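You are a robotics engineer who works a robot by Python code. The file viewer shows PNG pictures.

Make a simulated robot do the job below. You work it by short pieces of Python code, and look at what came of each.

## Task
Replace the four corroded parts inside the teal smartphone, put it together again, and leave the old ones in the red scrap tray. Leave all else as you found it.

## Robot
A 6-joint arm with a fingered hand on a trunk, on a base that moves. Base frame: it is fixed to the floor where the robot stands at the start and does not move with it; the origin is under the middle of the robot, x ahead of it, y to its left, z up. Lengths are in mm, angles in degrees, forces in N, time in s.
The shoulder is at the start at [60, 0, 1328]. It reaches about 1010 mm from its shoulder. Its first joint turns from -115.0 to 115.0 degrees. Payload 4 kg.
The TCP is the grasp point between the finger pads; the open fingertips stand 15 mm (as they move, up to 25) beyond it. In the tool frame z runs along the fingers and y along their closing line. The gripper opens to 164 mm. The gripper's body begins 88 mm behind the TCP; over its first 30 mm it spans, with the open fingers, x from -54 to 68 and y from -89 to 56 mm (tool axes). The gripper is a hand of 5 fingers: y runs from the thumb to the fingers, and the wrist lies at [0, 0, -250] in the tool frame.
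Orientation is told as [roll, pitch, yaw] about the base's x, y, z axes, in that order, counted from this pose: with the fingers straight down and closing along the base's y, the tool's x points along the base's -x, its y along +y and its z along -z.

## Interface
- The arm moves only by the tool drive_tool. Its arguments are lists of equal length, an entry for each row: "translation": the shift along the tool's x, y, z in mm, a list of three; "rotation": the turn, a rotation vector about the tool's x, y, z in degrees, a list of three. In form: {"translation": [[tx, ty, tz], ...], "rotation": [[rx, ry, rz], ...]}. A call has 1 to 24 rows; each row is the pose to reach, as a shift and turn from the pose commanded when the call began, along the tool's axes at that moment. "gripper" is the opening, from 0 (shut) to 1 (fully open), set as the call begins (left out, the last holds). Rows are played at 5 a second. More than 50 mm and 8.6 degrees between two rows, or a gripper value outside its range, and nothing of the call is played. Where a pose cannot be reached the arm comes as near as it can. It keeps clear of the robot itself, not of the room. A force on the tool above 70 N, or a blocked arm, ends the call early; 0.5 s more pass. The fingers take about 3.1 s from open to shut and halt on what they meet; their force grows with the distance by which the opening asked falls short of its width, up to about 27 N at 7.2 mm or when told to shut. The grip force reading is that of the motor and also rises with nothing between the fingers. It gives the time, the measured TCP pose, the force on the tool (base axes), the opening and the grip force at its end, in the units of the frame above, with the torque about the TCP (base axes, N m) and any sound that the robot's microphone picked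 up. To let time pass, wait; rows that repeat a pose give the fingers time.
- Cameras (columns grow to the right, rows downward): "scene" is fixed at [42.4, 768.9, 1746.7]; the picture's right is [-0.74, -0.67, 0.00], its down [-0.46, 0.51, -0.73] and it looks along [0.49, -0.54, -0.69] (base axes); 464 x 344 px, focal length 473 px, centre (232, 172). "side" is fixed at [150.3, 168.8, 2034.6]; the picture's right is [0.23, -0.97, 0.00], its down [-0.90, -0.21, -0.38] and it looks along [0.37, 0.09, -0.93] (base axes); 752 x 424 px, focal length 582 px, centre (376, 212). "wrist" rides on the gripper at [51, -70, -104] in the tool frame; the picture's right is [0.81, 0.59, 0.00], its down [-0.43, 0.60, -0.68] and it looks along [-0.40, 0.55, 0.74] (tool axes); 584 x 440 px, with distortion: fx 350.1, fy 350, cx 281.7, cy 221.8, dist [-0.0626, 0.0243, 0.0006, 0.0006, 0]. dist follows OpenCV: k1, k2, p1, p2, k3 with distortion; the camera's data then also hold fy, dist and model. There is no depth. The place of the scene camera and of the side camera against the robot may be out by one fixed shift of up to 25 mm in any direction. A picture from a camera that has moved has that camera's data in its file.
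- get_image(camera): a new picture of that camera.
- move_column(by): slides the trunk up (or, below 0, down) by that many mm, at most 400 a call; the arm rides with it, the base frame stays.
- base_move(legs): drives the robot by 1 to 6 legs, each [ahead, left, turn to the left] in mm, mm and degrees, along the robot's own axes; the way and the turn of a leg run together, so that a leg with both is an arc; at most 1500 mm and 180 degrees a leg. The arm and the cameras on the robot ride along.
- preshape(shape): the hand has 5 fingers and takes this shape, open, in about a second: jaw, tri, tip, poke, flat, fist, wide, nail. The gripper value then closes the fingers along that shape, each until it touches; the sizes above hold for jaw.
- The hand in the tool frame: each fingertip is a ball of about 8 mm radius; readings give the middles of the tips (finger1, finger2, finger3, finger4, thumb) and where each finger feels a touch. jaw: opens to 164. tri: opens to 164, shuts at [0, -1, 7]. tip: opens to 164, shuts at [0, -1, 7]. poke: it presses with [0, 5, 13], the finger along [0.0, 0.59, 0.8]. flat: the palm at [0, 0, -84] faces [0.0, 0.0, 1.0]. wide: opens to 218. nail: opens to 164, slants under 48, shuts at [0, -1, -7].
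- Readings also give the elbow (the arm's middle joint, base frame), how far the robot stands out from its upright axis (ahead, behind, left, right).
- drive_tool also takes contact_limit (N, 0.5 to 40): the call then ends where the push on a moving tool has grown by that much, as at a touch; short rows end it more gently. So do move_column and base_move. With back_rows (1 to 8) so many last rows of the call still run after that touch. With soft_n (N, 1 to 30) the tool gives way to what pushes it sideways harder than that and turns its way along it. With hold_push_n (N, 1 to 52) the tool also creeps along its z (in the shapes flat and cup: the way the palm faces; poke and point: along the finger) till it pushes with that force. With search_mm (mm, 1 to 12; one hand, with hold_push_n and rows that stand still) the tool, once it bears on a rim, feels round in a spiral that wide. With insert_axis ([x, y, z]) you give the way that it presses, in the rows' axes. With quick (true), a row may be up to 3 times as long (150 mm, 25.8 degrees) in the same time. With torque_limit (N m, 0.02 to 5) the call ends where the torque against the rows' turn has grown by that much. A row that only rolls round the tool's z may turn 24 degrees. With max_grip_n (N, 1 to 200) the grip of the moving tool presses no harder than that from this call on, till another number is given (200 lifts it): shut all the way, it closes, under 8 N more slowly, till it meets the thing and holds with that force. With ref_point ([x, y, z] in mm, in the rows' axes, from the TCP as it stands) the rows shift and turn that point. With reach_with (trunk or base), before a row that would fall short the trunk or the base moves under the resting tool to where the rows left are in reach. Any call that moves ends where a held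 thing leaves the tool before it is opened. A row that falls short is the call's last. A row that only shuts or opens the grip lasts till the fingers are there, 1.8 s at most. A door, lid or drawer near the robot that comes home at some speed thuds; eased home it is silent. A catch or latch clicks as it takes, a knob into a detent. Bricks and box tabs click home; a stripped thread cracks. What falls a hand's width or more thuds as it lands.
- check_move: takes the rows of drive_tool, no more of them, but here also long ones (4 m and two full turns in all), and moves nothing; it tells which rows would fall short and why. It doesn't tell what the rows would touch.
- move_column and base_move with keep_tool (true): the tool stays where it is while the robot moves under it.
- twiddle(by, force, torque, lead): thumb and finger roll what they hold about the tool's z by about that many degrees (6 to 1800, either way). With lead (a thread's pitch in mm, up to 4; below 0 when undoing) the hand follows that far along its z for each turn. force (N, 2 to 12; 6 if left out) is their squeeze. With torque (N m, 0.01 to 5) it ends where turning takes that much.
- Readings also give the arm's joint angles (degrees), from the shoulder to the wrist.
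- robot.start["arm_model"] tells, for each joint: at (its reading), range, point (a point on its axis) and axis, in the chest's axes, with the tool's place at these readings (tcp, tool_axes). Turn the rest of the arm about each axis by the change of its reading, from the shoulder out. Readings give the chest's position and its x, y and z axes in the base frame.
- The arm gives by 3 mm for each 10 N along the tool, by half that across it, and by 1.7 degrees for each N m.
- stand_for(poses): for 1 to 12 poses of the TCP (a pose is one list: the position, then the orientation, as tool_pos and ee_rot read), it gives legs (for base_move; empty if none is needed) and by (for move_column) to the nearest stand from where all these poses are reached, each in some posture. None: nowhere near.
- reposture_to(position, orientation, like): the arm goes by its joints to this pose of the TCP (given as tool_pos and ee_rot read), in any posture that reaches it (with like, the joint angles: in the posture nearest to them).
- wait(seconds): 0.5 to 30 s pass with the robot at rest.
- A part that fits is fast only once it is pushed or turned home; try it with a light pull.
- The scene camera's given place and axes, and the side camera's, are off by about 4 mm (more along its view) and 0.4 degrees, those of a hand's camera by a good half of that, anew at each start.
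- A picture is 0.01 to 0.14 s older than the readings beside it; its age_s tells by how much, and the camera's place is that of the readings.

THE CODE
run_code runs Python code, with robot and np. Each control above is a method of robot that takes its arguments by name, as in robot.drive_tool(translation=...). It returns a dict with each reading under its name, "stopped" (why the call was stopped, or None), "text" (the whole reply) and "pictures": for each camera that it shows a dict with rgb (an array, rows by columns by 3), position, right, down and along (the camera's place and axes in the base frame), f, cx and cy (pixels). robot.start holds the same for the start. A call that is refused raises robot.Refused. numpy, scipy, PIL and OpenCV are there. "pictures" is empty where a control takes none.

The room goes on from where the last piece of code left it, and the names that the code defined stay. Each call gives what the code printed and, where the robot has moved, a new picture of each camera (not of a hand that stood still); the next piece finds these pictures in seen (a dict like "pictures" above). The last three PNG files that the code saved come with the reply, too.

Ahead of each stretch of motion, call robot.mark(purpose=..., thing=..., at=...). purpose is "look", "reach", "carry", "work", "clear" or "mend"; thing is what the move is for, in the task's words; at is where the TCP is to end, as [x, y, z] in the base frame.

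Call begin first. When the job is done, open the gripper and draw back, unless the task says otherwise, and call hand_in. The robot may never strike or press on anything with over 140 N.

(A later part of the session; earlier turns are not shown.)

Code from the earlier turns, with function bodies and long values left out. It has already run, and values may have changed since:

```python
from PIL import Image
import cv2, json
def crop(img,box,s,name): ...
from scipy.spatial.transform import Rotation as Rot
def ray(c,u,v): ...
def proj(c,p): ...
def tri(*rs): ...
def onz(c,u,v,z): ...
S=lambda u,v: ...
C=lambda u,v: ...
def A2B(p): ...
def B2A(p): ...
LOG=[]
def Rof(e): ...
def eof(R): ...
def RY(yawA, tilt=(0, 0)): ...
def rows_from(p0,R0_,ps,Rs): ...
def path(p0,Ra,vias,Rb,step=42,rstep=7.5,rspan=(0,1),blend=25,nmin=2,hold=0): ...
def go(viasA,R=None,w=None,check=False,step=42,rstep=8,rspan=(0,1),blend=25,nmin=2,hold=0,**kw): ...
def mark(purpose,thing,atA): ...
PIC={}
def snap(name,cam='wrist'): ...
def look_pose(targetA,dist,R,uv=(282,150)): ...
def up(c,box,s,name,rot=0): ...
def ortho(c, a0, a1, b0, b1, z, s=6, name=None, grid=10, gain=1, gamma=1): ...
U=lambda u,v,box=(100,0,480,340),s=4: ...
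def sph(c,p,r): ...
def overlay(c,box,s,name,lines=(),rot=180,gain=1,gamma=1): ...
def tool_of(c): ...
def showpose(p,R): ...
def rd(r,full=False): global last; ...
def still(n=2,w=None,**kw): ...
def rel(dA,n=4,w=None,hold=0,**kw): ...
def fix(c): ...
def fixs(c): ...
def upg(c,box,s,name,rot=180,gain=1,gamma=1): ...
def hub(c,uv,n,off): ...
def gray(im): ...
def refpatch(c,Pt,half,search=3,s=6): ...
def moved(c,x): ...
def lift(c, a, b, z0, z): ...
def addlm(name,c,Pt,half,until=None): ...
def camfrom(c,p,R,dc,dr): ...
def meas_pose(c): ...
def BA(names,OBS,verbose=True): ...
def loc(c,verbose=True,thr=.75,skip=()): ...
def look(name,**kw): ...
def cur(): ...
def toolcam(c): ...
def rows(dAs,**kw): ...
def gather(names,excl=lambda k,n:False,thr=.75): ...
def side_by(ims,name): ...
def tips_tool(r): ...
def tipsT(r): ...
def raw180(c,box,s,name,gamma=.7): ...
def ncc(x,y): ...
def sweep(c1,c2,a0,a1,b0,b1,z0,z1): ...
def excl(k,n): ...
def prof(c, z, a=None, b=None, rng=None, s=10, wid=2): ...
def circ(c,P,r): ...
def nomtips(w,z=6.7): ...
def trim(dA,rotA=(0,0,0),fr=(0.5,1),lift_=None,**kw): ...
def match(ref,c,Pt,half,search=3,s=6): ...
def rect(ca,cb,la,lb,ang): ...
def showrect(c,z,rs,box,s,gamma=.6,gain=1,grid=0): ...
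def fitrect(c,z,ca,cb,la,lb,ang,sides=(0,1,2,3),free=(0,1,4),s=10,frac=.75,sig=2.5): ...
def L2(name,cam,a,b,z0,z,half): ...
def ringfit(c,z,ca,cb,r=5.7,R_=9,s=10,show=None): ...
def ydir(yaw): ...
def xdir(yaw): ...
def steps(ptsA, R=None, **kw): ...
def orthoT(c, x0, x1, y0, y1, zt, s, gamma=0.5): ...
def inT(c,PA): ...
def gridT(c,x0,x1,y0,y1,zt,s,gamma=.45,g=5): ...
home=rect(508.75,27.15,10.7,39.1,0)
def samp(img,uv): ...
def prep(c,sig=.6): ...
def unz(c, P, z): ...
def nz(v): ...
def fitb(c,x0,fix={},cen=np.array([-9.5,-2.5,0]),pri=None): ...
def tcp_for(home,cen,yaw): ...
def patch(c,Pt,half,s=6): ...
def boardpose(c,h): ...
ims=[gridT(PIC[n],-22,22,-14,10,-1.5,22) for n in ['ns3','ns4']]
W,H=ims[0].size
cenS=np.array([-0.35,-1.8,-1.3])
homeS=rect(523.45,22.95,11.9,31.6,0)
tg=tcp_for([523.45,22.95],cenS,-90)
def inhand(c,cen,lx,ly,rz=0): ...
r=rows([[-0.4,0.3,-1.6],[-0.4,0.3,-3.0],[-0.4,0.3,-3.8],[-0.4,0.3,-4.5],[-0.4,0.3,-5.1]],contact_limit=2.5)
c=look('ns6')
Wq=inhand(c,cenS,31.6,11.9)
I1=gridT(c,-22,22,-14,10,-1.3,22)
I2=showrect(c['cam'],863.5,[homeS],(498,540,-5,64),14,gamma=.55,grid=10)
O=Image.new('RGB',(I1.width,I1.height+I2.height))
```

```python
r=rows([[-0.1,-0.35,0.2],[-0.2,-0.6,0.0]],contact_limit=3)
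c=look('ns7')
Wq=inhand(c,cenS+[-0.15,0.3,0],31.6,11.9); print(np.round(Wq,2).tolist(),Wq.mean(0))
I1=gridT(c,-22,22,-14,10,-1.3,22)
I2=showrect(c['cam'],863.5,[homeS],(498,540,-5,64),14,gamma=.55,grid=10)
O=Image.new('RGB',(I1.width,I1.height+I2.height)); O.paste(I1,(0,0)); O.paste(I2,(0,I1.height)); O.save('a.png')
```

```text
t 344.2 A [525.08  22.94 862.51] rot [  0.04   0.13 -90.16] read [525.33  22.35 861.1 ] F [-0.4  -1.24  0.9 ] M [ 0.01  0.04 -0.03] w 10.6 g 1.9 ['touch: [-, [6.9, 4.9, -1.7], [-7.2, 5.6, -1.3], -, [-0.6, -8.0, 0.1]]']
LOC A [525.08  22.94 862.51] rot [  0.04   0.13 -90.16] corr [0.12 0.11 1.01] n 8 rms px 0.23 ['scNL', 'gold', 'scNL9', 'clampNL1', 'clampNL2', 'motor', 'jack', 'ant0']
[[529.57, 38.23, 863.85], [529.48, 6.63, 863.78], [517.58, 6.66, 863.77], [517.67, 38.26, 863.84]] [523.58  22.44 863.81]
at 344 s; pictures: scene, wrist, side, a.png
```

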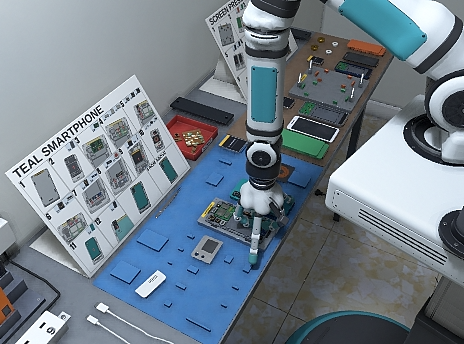

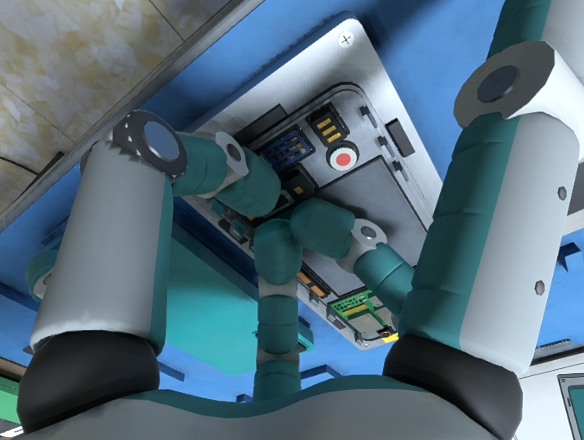

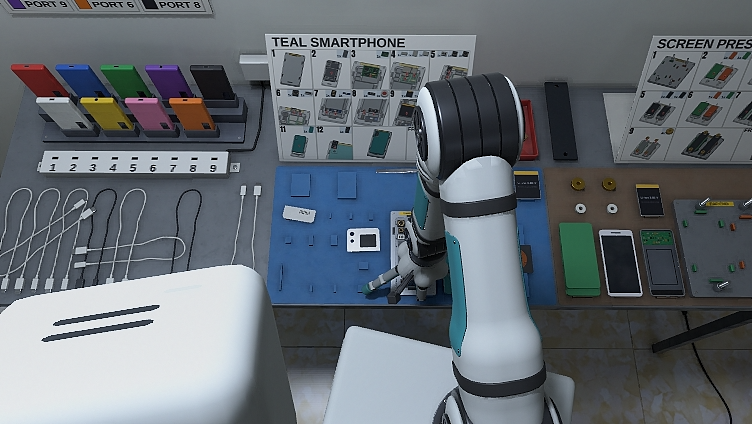

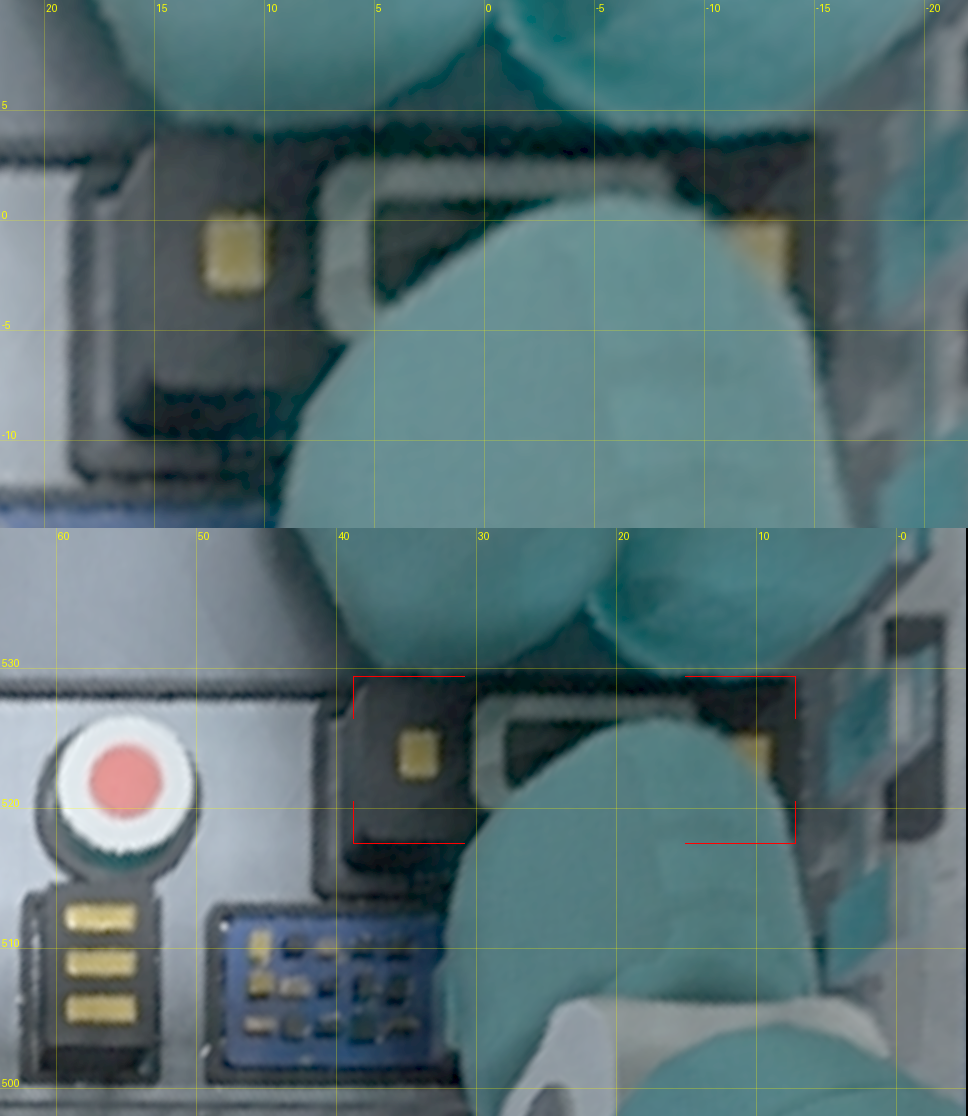

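```python
mark('clear','new speaker',[525.1,23.1,867])
r=rows([[0,0.2,0],[0,0.2,0.1]],w=15)
mark('reach','new speaker',[534.3,23,866.6])
r=steps([[525.1,23.1,865],[525.6,23.1,867.5],[530,23.0,868.5],[534,23,868],[534.3,23,866.6]])
c=look('ns8')
showrect(c['cam'],863.9,[homeS],(498,540,-5,64),14,gamma=.55,grid=10).save('a.png')
```

```text
t 345.2 A [525.29  23.07 861.8 ] rot [  0.04   0.15 -90.15] read [525.39  23.46 861.7 ] F [ 0.15 -0.65  0.4 ] M [-0.07  0.02  0.  ] w 14.6 g 0.1 ['touch: [-, -, -, [-105.8, -33.9, 3.1], -]']
t 346.5 A [534.33  23.05 867.34] rot [  0.02  -0.11 -90.02] read [534.14  22.22 867.2 ] F [0.21 0.46 0.  ] M [ 0.02 -0.01 -0.02] w 14.7 g 0.0 []
LOC A [534.34  23.06 867.34] rot [  0.02  -0.11 -90.02] corr [-0.74  0.83 -0.87] n 5 rms px 0.26 ['gold', 'clampNL1', 'clampNL2', 'motor', 'jack']
at 347 s; pictures: scene, wrist, side, a.png
```

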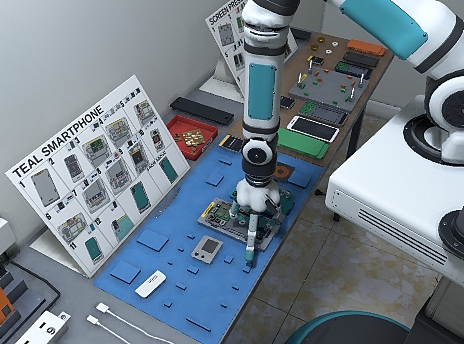

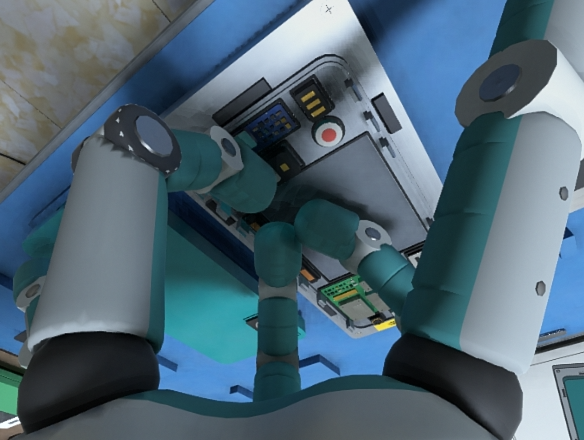

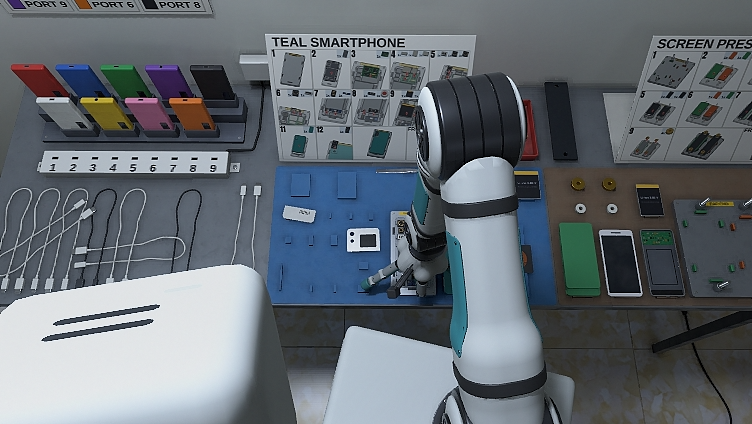

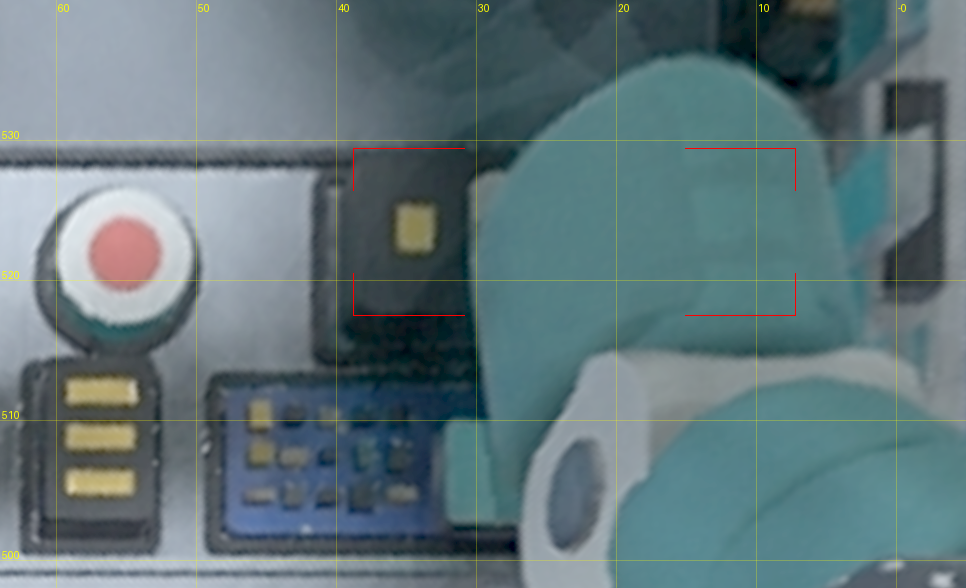

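```python
mark('work','new speaker',[534.3,23,862.6])
r=rows([[0,0,-1.6],[0,0,-2.5],[0,0,-3.2],[0,0,-3.9],[0,0,-4.6],[0,0,-5.2]],contact_limit=9)
c=look('ns9')
showrect(c['cam'],863.15,[homeS],(498,540,-5,64),14,gamma=.55,grid=10).save('a.png')
```

```text
t 348.0 A [534.26  23.29 862.82] rot [ -0.02  -0.06 -90.04] read [534.25  22.7  861.7 ] F [-0.21  0.87  2.1 ] M [ 0.03  0.03 -0.01] w 14.5 g 0.1 ['touch: [-, -, -, -, [0.0, -14.1, -0.2]]', 'heard: snap']
LOC A [534.3  23.3 862.8] rot [ -0.02  -0.07 -90.02] corr [ 0.15 -0.38  0.65] n 7 rms px 0.37 ['gold', 'shC', 'clampNL1', 'clampNL2', 'motor', 'jack', 'ant0']
at 348 s; pictures: scene, wrist, side, a.png
```

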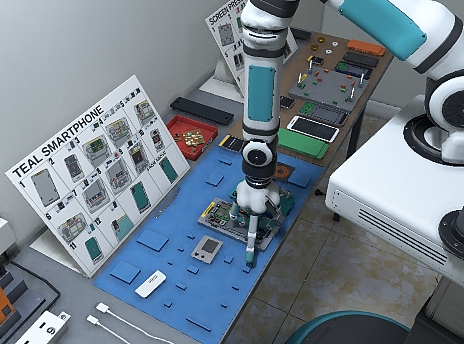

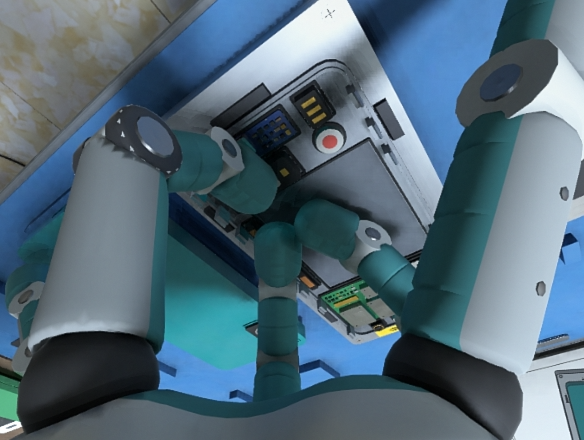

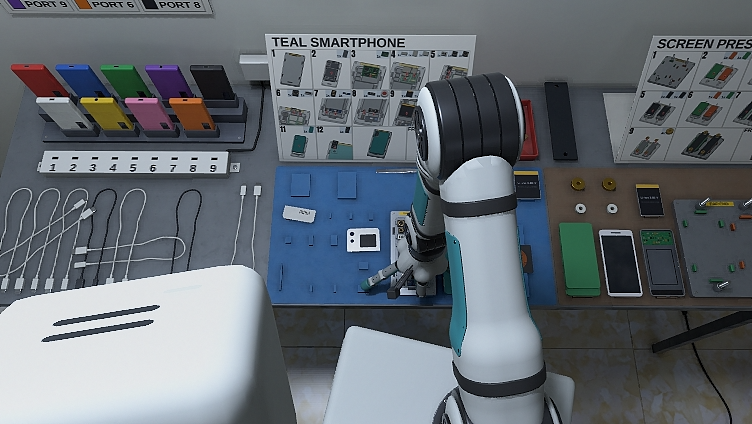

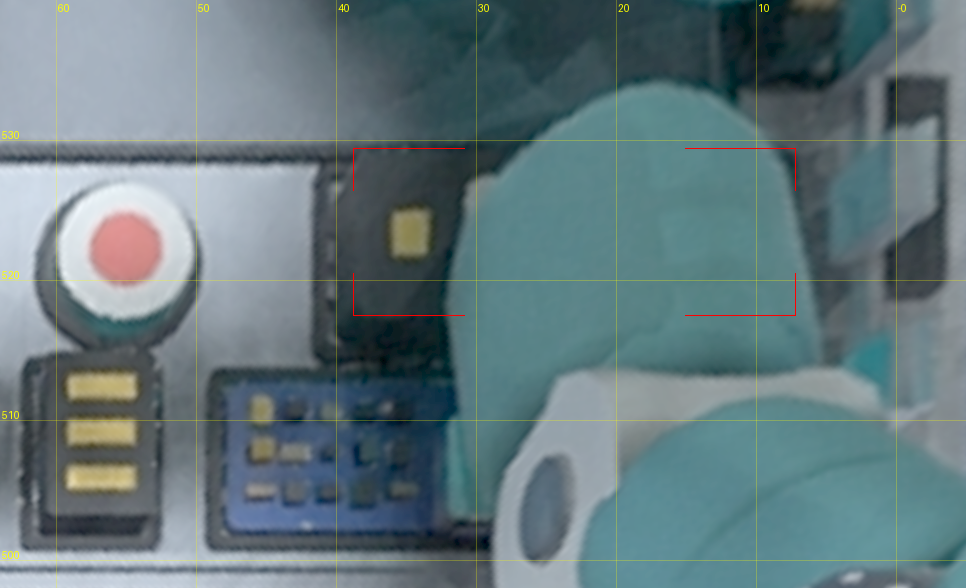

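```python
for L in LOG:
    p=B2A(L['tool_pos'])
    t=[l for l in L['text'].split('\n') if l.startswith(('touch','heard'))]
    if 140<L['time']<196: print(L['time'],L['shape'],np.round(p,1),L['ee_rot'],'w',L['width'],'g',L['grasp_force'],np.round(B2A(L['force']),1),t,L['fingertips'] if t else '')
s10=snap('side10','side'); sf=fixs(s10)
ortho(fixs(PIC['side9']),660,860,-330,-90,854,4,'a.png',20,gamma=.7)
```

```text
141.8 tri [568.   50.  885.1] [-0.2, -0.1, 13.3] w 70.0 g 0.1 [ 0.4  0.2 -0.2] [] 
142.8 tri [564.9  51.2 878.7] [-0.1, -0.2, 13.2] w 70.0 g 0.0 [-0.4 -0.  -0.3] [] 
143.4 tri [565.   51.8 877.5] [-0.1, -0.2, 13.2] w 70.0 g 0.1 [-0.3 -0.   0.6] [] 
145.3 tri [564.8  49.2 877.6] [-0.2, -0.2, 13.2] w 44.5 g 8.0 [ 0.6 -5.1  1.8] ['touch: [-, -, [-15.1, 15.4, 14.3], -, [-0.6, -40.1, 15.7]]'] [[98.3, -32.0, 1.3], [10.9, 14.5, 2.9], [-12.4, 19.8, 5.5], [-98.1, -32.7, 0.1], [0.5, -37.7, 7.0]]
145.8 tri [564.8  49.2 877.6] [-0.2, -0.2, 13.2] w 44.5 g 7.5 [ 1.2 -6.2  1.3] ['touch: [-, -, [-15.6, 16.2, 14.6], -, [0.0, -40.3, 15.8]]'] [[90.8, -28.7, 4.4], [10.9, 14.5, 2.9], [-12.4, 19.8, 5.5], [-92.7, -31.5, 3.0], [0.5, -37.7, 7.0]]
148.3 tri [564.7  50.2 876.8] [-0.6, -0.4, 13.1] w 70.7 g 0.1 [-0.2  0.4  0.2] [] 
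150.1 tri [564.7  49.9 876.7] [-0.9, -0.2, 13.3] w 51.5 g 1.0 [-0.7 -0.3  0.8] ['touch: [-, -, [-19.7, 19.6, 12.5], -, [-1.3, -40.9, 14.7]]'] [[109.4, -36.3, -7.7], [16.8, 20.6, 5.1], [-15.9, 23.7, 5.7], [-109.4, -36.8, -7.4], [-0.6, -38.5, 7.3]]
154.8 tri [565.   56.1 876.8] [-0.9, -0.2, 13.3] w 77.2 g 0.0 [ 0.7 -0.5  0.2] [] 
156.9 tri [564.8  56.1 877. ] [-0.8, -0.2, 13.3] w 42.3 g 0.7 [0.1 0.1 0.1] ['touch: [-, [10.9, 9.3, 16.2], [-12.0, 10.0, 15.8], -, [-1.1, -46.0, 14.4]]'] [[107.9, -34.9, -7.2], [9.0, 13.9, 7.0], [-8.8, 13.6, 6.9], [-110.9, -35.1, -8.8], [0.0, -44.9, 7.0]]
158.0 tri [564.9  56.  876.8] [-0.8, -0.2, 13.3] w 42.7 g 7.8 [0.5 1.3 0.5] ['touch: [-, [9.8, 10.2, 15.3], [-11.5, 9.9, 14.8], -, [-0.8, -46.1, 15.5]]'] [[96.2, -31.7, 2.3], [8.3, 14.3, 7.2], [-8.5, 13.9, 6.8], [-101.3, -32.8, -1.7], [0.0, -44.9, 7.0]]
158.9 tri [564.7  56.  877. ] [-0.7, -0.3, 13.5] w 42.8 g 7.9 [ 1.7  1.1 -1. ] ['touch: [-, [10.4, 9.3, 15.5], [-10.2, 10.9, 14.9], -, [-0.9, -45.8, 15.4]]'] [[94.9, -30.7, 3.8], [6.9, 13.9, 7.0], [-8.5, 13.9, 6.8], [-94.9, -31.1, 3.2], [0.0, -44.9, 7.0]]
159.9 tri [564.1  55.1 878.3] [-0.8, -0.2, 13.3] w 33.4 g 7.9 [ 0.6  1.1 -0.3] [] 
164.3 tri [563.8  57.3 876.8] [-0.8, -0.2, 13.3] w 77.3 g 0.1 [1.1 0.3 0.6] [] 
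166.2 tri [564.4  55.9 877.7] [-0.9, -0.2, 13.3] w 45.7 g 0.7 [-0.5 -1.6 -0.5] ['touch: [-, -, -, -, [-0.1, -44.9, 15.2]]'] [[110.8, -36.0, -8.1], [10.5, 15.5, 6.1], [-10.9, 14.7, 5.8], [-107.4, -35.2, -5.2], [-0.1, -42.7, 7.7]]
169.1 tri [564.5  55.7 877.7] [-0.9, -0.2, 13.3] w 44.2 g 18.1 [ 0.1 -2.9  0.5] ['touch: [-, [8.9, 11.3, 13.9], [-10.5, 11.2, 13.6], -, [0.0, -45.3, 15.4]]'] [[94.5, -31.2, 1.5], [7.9, 14.8, 5.2], [-8.8, 14.0, 5.8], [-94.8, -30.1, 2.4], [-0.1, -42.7, 7.7]]
169.8 tri [565.8  55.3 877.5] [-0.8, -0.2, 13.3] w 44.5 g 17.7 [-0.5  0.6  0.9] ['touch: [-, [9.2, 11.3, 13.9], [-9.5, 11.1, 13.9], -, [0.1, -45.2, 15.2]]'] [[91.1, -29.1, 5.1], [7.9, 14.8, 5.2], [-8.8, 14.0, 5.8], [-91.9, -30.0, 3.3], [0.1, -42.0, 6.7]]
170.9 tri [566.6  53.4 880.4] [-0.8, -0.2, 13.3] w 44.6 g 18.2 [ 0.1  0.4 -0.3] ['touch: [-, [8.3, 11.7, 12.7], [-7.3, 12.8, 12.9], -, [0.8, -43.7, 15.6]]', 'heard: pop'] [[89.1, -29.4, 5.3], [7.9, 14.8, 5.2], [-6.9, 16.6, 5.2], [-91.0, -30.3, 4.9], [0.1, -42.0, 6.7]]
172.1 tri [565.9  54.9 896.4] [-0.8, -0.2, 13.3] w 43.9 g 9.7 [-0.7  0.8 -0.5] ['touch: [-, [6.9, 12.1, 12.9], [-7.7, 12.1, 12.9], -, [0.9, -44.3, 14.8]]'] [[89.1, -29.4, 5.3], [7.2, 15.8, 5.6], [-6.9, 16.2, 6.8], [-91.0, -30.3, 4.9], [0.1, -42.0, 6.7]]
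176.5 tri [ 878.8 -190.2  893.9] [0.2, 0.1, -31.6] w 44.3 g 9.8 [-0.1 -0.2 -0.4] ['touch: [-, [8.1, 12.4, 12.9], [-7.8, 11.9, 13.2], -, [0.7, -44.6, 14.7]]'] [[89.1, -29.4, 5.3], [7.1, 15.5, 4.3], [-6.4, 16.5, 4.1], [-91.0, -30.3, 4.9], [0.1, -42.0, 6.7]]
177.7 tri [ 872.4 -188.8  870.2] [0.0, -0.3, -31.5] w 44.3 g 9.6 [-0.5 -0.3 -0.6] ['touch: [-, [7.3, 11.7, 13.1], [-8.4, 12.3, 12.8], -, [0.6, -43.6, 15.1]]'] [[89.1, -29.4, 5.3], [7.1, 15.5, 4.3], [-6.4, 16.5, 4.1], [-91.0, -30.3, 4.9], [0.1, -42.0, 6.7]]
179.2 tri [ 872.2 -188.4  863.5] [0.1, -0.4, -31.7] w 44.3 g 10.7 [-0.5  0.5 -0.8] ['touch: [-, [8.1, 12.0, 12.9], [-7.8, 12.3, 13.1], -, [-0.2, -43.7, 14.6]]'] [[89.1, -29.4, 5.3], [7.1, 15.5, 4.3], [-7.0, 14.6, 4.5], [-91.0, -30.3, 4.9], [0.1, -42.0, 6.7]]
181.5 tri [ 870.1 -189.8  902.6] [0.1, -0.4, -31.7] w 75.7 g 0.1 [-0.1  0.4  1.7] [] 
184.5 tri [539.   24.6 890.7] [-0.5, -0.2, -76.6] w 89.7 g 0.0 [-0.3  0.6  0.5] [] 
185.4 nail [539.4  24.4 890.9] [-0.6, -0.1, -76.6] w 158.7 g 0.0 [-0.  -0.2  0. ] [] 
186.3 tri [539.4  24.4 890.9] [-0.6, -0.1, -76.6] w 163.3 g 0.0 [-0.6  0.  -0.5] [] 
190.6 tri [525.4  30.  880.2] [0.5, -0.6, 13.1] w 31.2 g 0.1 [-0.7 -0.7 -0.6] [] 
191.6 tri [524.   30.7 877.2] [0.4, -0.3, 13.0] w 31.2 g 0.1 [-0.1  1.7 -0.2] [] 
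193.9 tri [523.9  31.3 879. ] [0.7, -0.9, 13.1] w 11.5 g 1.0 [ 0.9  4.9 10. ] ['touch: [-, -, [-4.6, 4.7, 15.3], -, -]'] [[109.1, -34.2, -6.8], [7.1, 6.8, 7.9], [-5.0, 4.2, 9.5], [-112.3, -36.1, -9.1], [0.5, -20.5, 5.5]]
at 348 s; pictures: a.png
```

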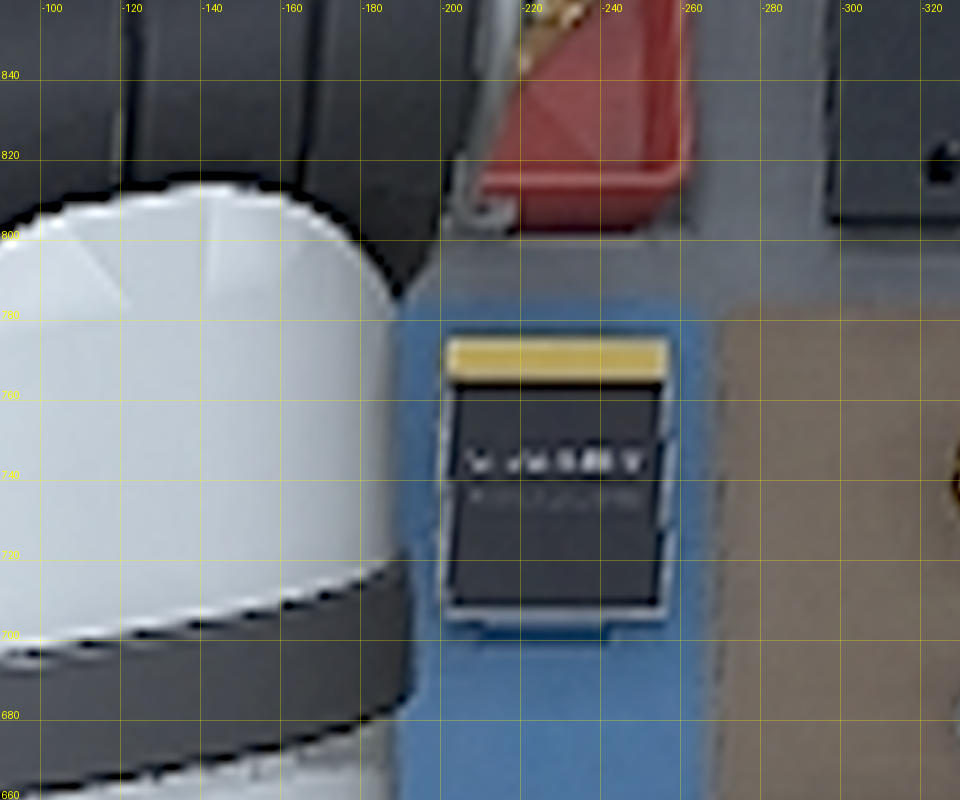

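```python
sf=fixs(PIC['side8']) if 'side8' in PIC else None
ims=[]
for n in ['side9','side5']:
    ims.append(ortho(fixs(PIC[n]),640,960,-330,-60,854,2.6,'',20,gamma=.7))
g=PIC['nb_l1']
O=Image.new('RGB',(2*ims[0].width,ims[0].height)); O.paste(ims[0],(0,0)); O.paste(ims[1],(ims[0].width,0)); O.save('a.png')
ims=[]
for n in ['ba12','ba13','sp13','sp14','cb5','cb6','cm6','cm7']:
    c=PIC[n]
    if 'cam' in c:
        print(n,showpose(c['p'],c['R']))
        ims.append(showrect(c['cam'],854.2,[rect(741,-228,67.15,55.3,0)],(690,800,-280,-180),3.5,gamma=.55,grid=20))
W,H=ims[0].size
O=Image.new('RGB',(4*W,2*H))
for i,I in enumerate(ims): O.paste(I,((i%4)*W,(i//4)*H))
O.save('b.png')
```

```text
ba12 A [ 878.81 -189.98  893.93] rot [  0.2    0.15 -44.89]
ba13 A [ 870.08 -189.49  902.61] rot [  0.07  -0.41 -44.92]
sp13 A [ 896.58 -161.65  885.02] rot [  0.31   0.18 -45.19]
sp14 A [ 901.6  -166.16  902.4 ] rot [  0.05  -0.04 -44.79]
cb5 A [ 829.65 -154.48  887.59] rot [  0.57   0.15 -69.96]
cb6 A [ 827.96 -155.01  901.5 ] rot [ -0.12  -0.04 -69.88]
cm6 A [ 923.11 -182.58  883.83] rot [ -0.09   0.03 -45.12]
cm7 A [ 899.06 -184.24  906.58] rot [ -0.    -0.09 -45.1 ]
at 348 s; pictures: a.png, b.png
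```

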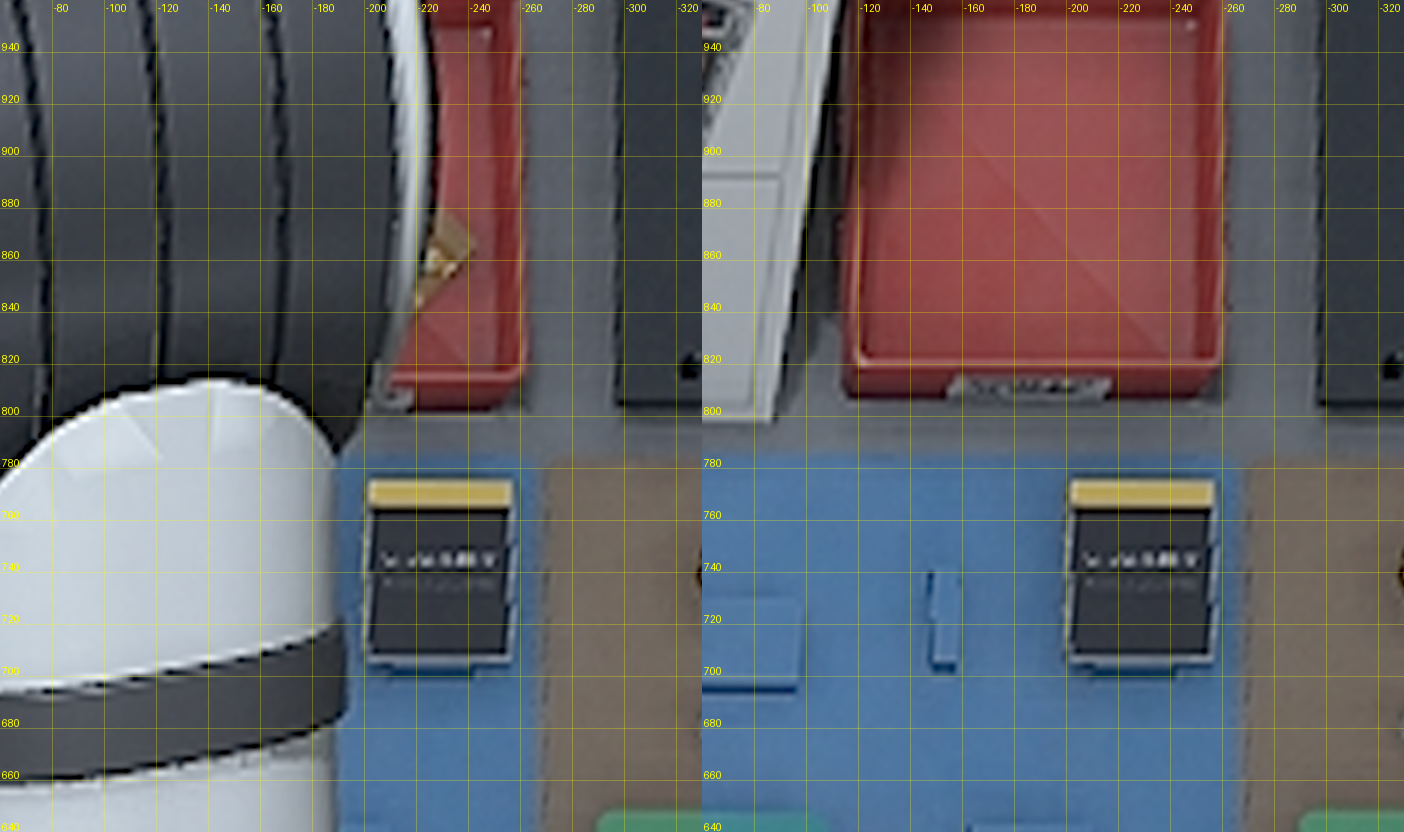

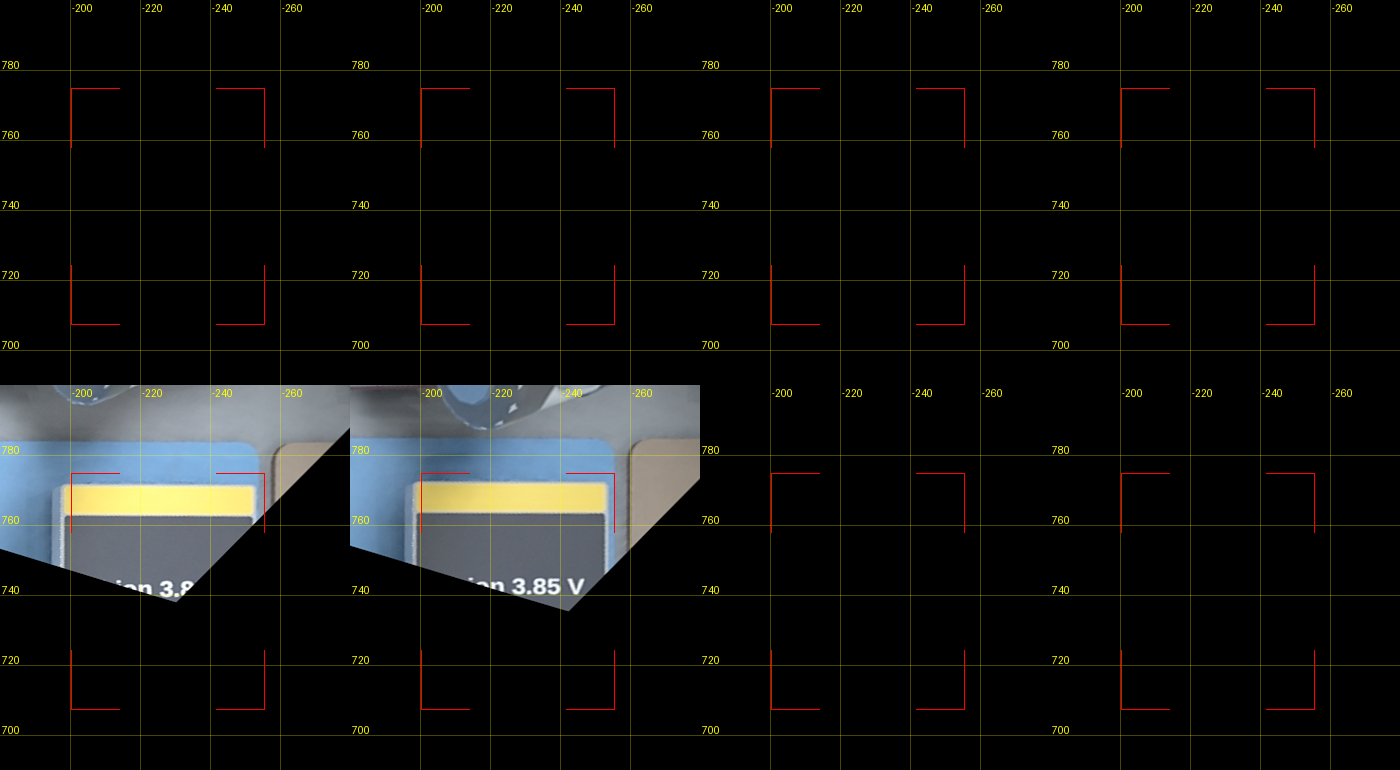

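```python
mark('reach','new battery',[738.5,-207,900])
r=rows([[0,0,3],[0.5,-0.5,9]])
r=go([[540,16,892],[720,-186,908],[738.5,-207,900]],RY(0,(-0.85,0)),w=46,step=32,blend=18,rspan=(0.12,.95))
r=rd(robot.preshape(shape='tri'))
c=look('nba1')
x=fitrect(c['cam'],854.25,738.5,-225.3,67.15,55.3,0); print(x)
showrect(c['cam'],854.25,[rect(*x)],(690,790,-280,-170),9,gamma=.55,grid=10).save('a.png')
```

```text
t 348.8 A [534.68  22.74 870.92] rot [  0.05  -0.17 -90.03] read [534.48  22.34 870.4 ] F [-0.27  0.17 -1.  ] M [-0.02  0.01  0.02] w 13.8 g 0.1 []
t 352.8 A [ 738.75 -207.6   898.1 ] rot [-0.73 -0.11 -0.07] read [ 738.69 -206.58  896.9 ] F [ 0.37 -0.6   0.4 ] M [0.01 0.01 0.01] w 47.3 g 0.1 []
t 353.7 A [ 738.15 -207.01  897.57] rot [-0.69 -0.19 -0.13] read [ 738.25 -206.27  896.9 ] F [-0.18  0.97 -0.1 ] M [0.01 0.01 0.  ] w 155.0 g 0.0 []
LOC A [ 738.15 -207.01  897.57] rot [-0.69 -0.19 -0.13] corr [0. 0. 0.] n 0 rms px -1.00 []
[ 737.26 -225.76   67.15   55.3    -0.19]
at 354 s; pictures: scene, wrist, side, a.png
```

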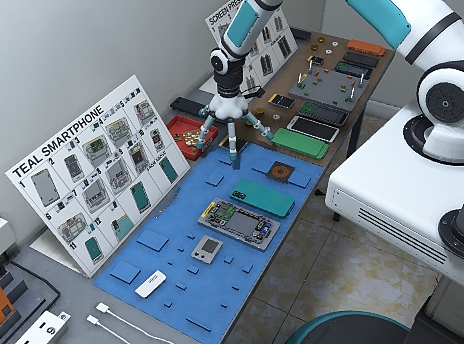

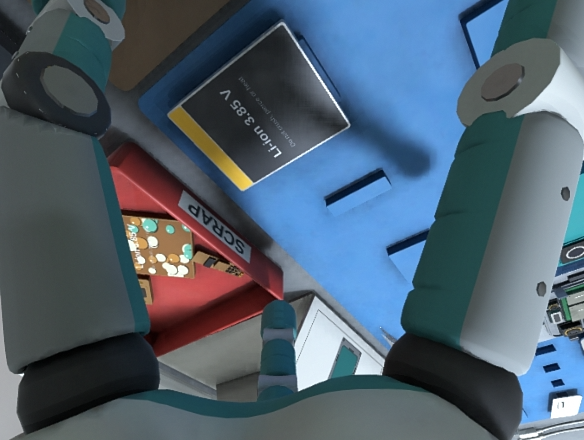

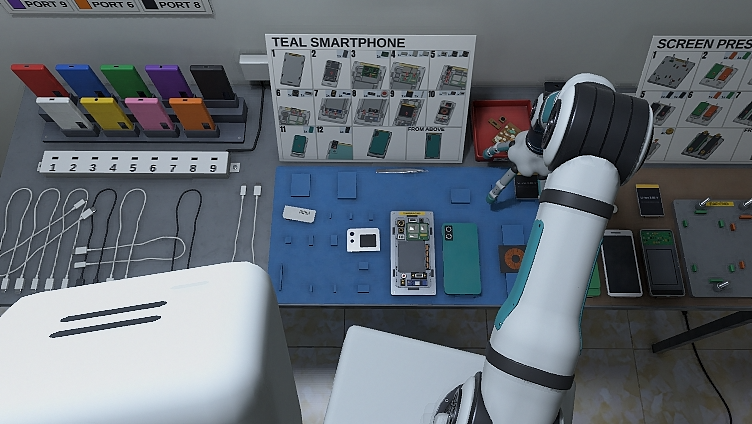

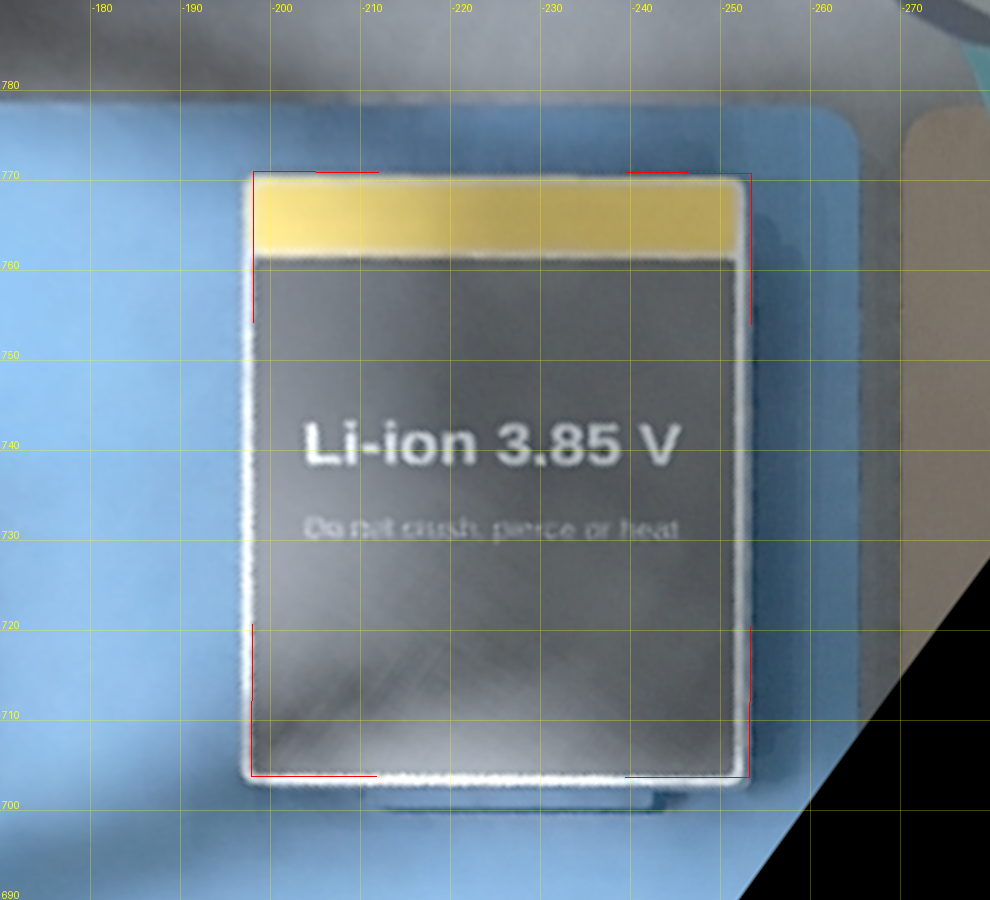

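```python
c=PIC['nba1']
im=ortho(c['cam'],690,790,-280,-170,854.25,10).astype(float).mean(2)
def pk(v,x0,sg):
    g=np.gradient(cv2.GaussianBlur(v[None].astype(np.float32),(0,0),1.5)[0]); o=[]
    for i in range(2,len(g)-2):
        if abs(g[i])>2.0 and abs(g[i])>=abs(g[i-1]) and abs(g[i])>abs(g[i+1]): o.append((round(x0+sg*(i+.5)/10,2),round(float(g[i]),1)))
    return o
for a in (712,725,752): print('a',a,pk(im[int((790-a-3)*10):int((790-a+3)*10)].mean(0),-170,-1))
for b in (-204,-225,-247): print('b',b,[p for p in pk(im[:,int((-170-b-3)*10):int((-170-b+3)*10)].mean(1),790,-1) if not 727<p[0]<745])
```

```text
a 712 [(-196.95, 12.7), (-197.85, -17.6), (-251.65, 14.2), (-252.55, -8.7), (-253.45, -7.5), (-265.25, -3.1)]
a 725 [(-196.95, 16.0), (-197.95, -19.1), (-251.65, 13.8), (-252.55, -8.9), (-253.45, -6.2), (-265.25, -3.2), (-270.15, 3.4)]
a 752 [(-197.05, 14.0), (-198.05, -20.4), (-251.75, 14.4), (-252.65, -11.4), (-253.55, -5.7), (-265.35, -2.8), (-270.25, 2.8)]
b -204 [(770.45, 11.2), (762.55, 2.8), (761.45, -15.9), (703.85, 25.2), (702.85, -26.8)]
b -225 [(770.45, 8.0), (769.45, -2.1), (762.15, 3.3), (761.35, -11.1), (703.85, 21.1), (702.75, -26.9), (702.05, 3.6), (700.35, -8.6), (699.55, 9.6)]
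b -247 [(770.35, 10.4), (769.45, -2.7), (762.15, 2.6), (761.25, -10.6), (703.65, 23.2), (702.75, -19.1)]
at 354 s; pictures: none, as the robot has not moved
```

```python
addlm('bt1',c['cam'],[739,-210,854.25],6); addlm('bt2',c['cam'],[739,-238,854.25],6); addlm('bt3',c['cam'],[764,-203,854.25],6);addlm('bt4',c['cam'],[708,-202,854.25],5.5)
tgB=np.array([736.65,-206.45,867.6])
mark('reach','new battery',tgB)
r=go([tgB+[0,0,14],tgB+[0,0,6]],RY(-0.15,(-0.85,0)),w=79,step=3.2,blend=4,rspan=(0,.5))
c=look('nba2')
print(r['fingertips'])
showrect(c['cam'],854.25,[rect(736.65,-224.8,67.15,55.3,-0.15)],(690,790,-280,-170),9,gamma=.55,grid=10).save('a.png')
```

```text
t 356.4 A [ 736.17 -206.05  874.77] rot [-1.01  0.4  -0.12] read [ 735.92 -206.54  875.4 ] F [-0.26 -0.25 -0.2 ] M [-0.01 -0.02  0.02] w 79.3 g 0.1 []
LOC A [ 736.17 -206.05  874.77] rot [-1.01  0.4  -0.12] corr [-0.19 -0.01 -0.54] n 4 rms px 0.06 ['bt1', 'bt2', 'bt3', 'bt4']
[[109.7, -36.2, -7.8], [27.9, 37.4, 5.5], [-27.5, 37.9, 6.2], [-112.6, -36.7, -11.7], [-0.5, -48.6, 6.8]]
at 356 s; pictures: scene, wrist, side, a.png
```

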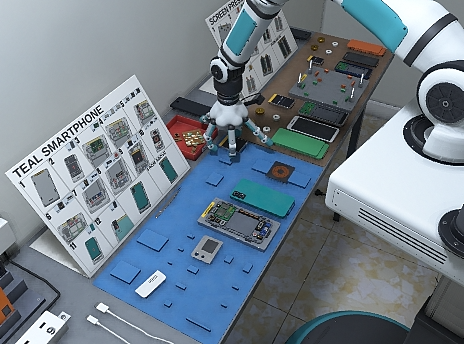

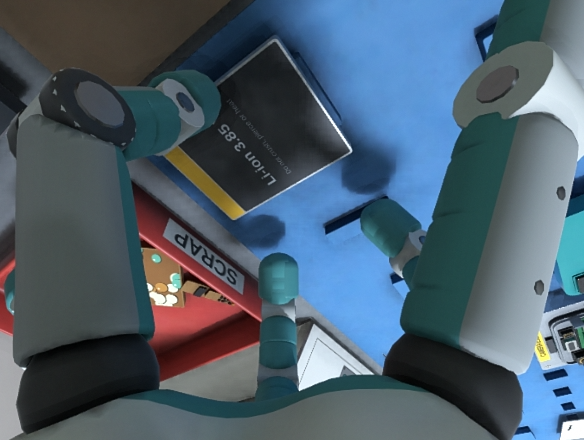

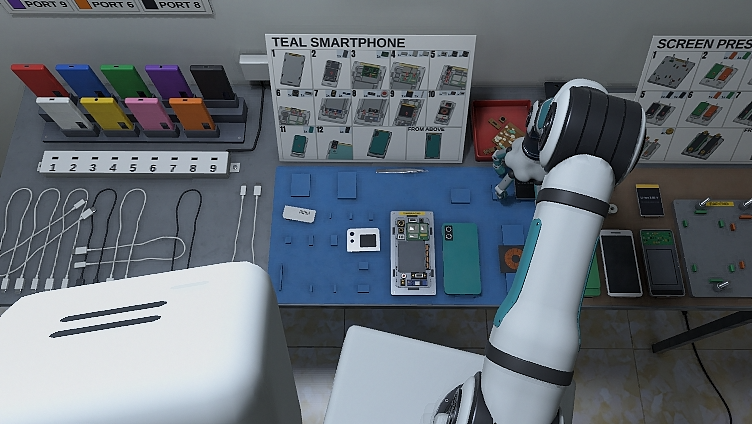

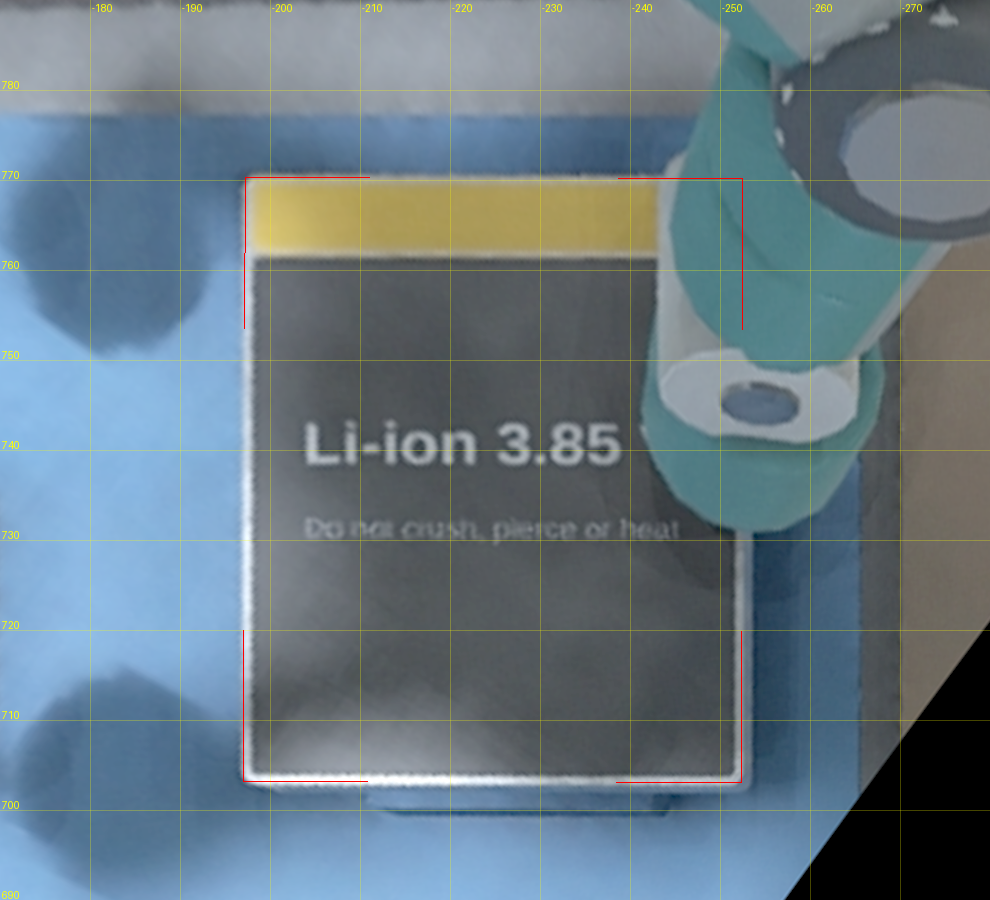

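```python
r=steps([tgB+[0,0,3.5],tgB+[0,0,1.2],tgB+[0,0,-0.1]],RY(-0.15,(-0.9,0)),nrot=1,contact_limit=3)
c=look('nba3')
print(r['fingertips'])
for P in [[736.65,-252.45,854.25],[736.65,-197.15,854.25]]: print(inT(c,P))
showrect(c['cam'],854.25,[rect(736.65,-224.8,67.15,55.3,-0.15)],(690,790,-280,-170),9,gamma=.55,grid=10).save('a.png')
```

```text
t 357.3 A [ 737.02 -207.08  866.47] rot [-0.84  0.03 -0.15] read [ 737.41 -206.79  868.1 ] F [0.41 0.42 0.5 ] M [-0.02  0.01  0.01] w 79.4 g 0.1 ['touch: [-, -, -, -, [-0.2, -46.1, 13.9]]']
LOC A [ 737.04 -207.07  866.44] rot [-0.84  0.03 -0.15] corr [-0.19  0.46 -1.67] n 4 rms px 0.27 ['bt1', 'bt2', 'bt3', 'bt4']
[[111.3, -35.5, -8.9], [27.9, 37.4, 5.5], [-28.4, 38.2, 6.7], [-112.6, -36.7, -11.7], [-0.5, -48.6, 6.8]]
[  0.27 -45.2   12.86]
[ 0.41 10.09 12.04]
at 358 s; pictures: scene, wrist, side, a.png
```

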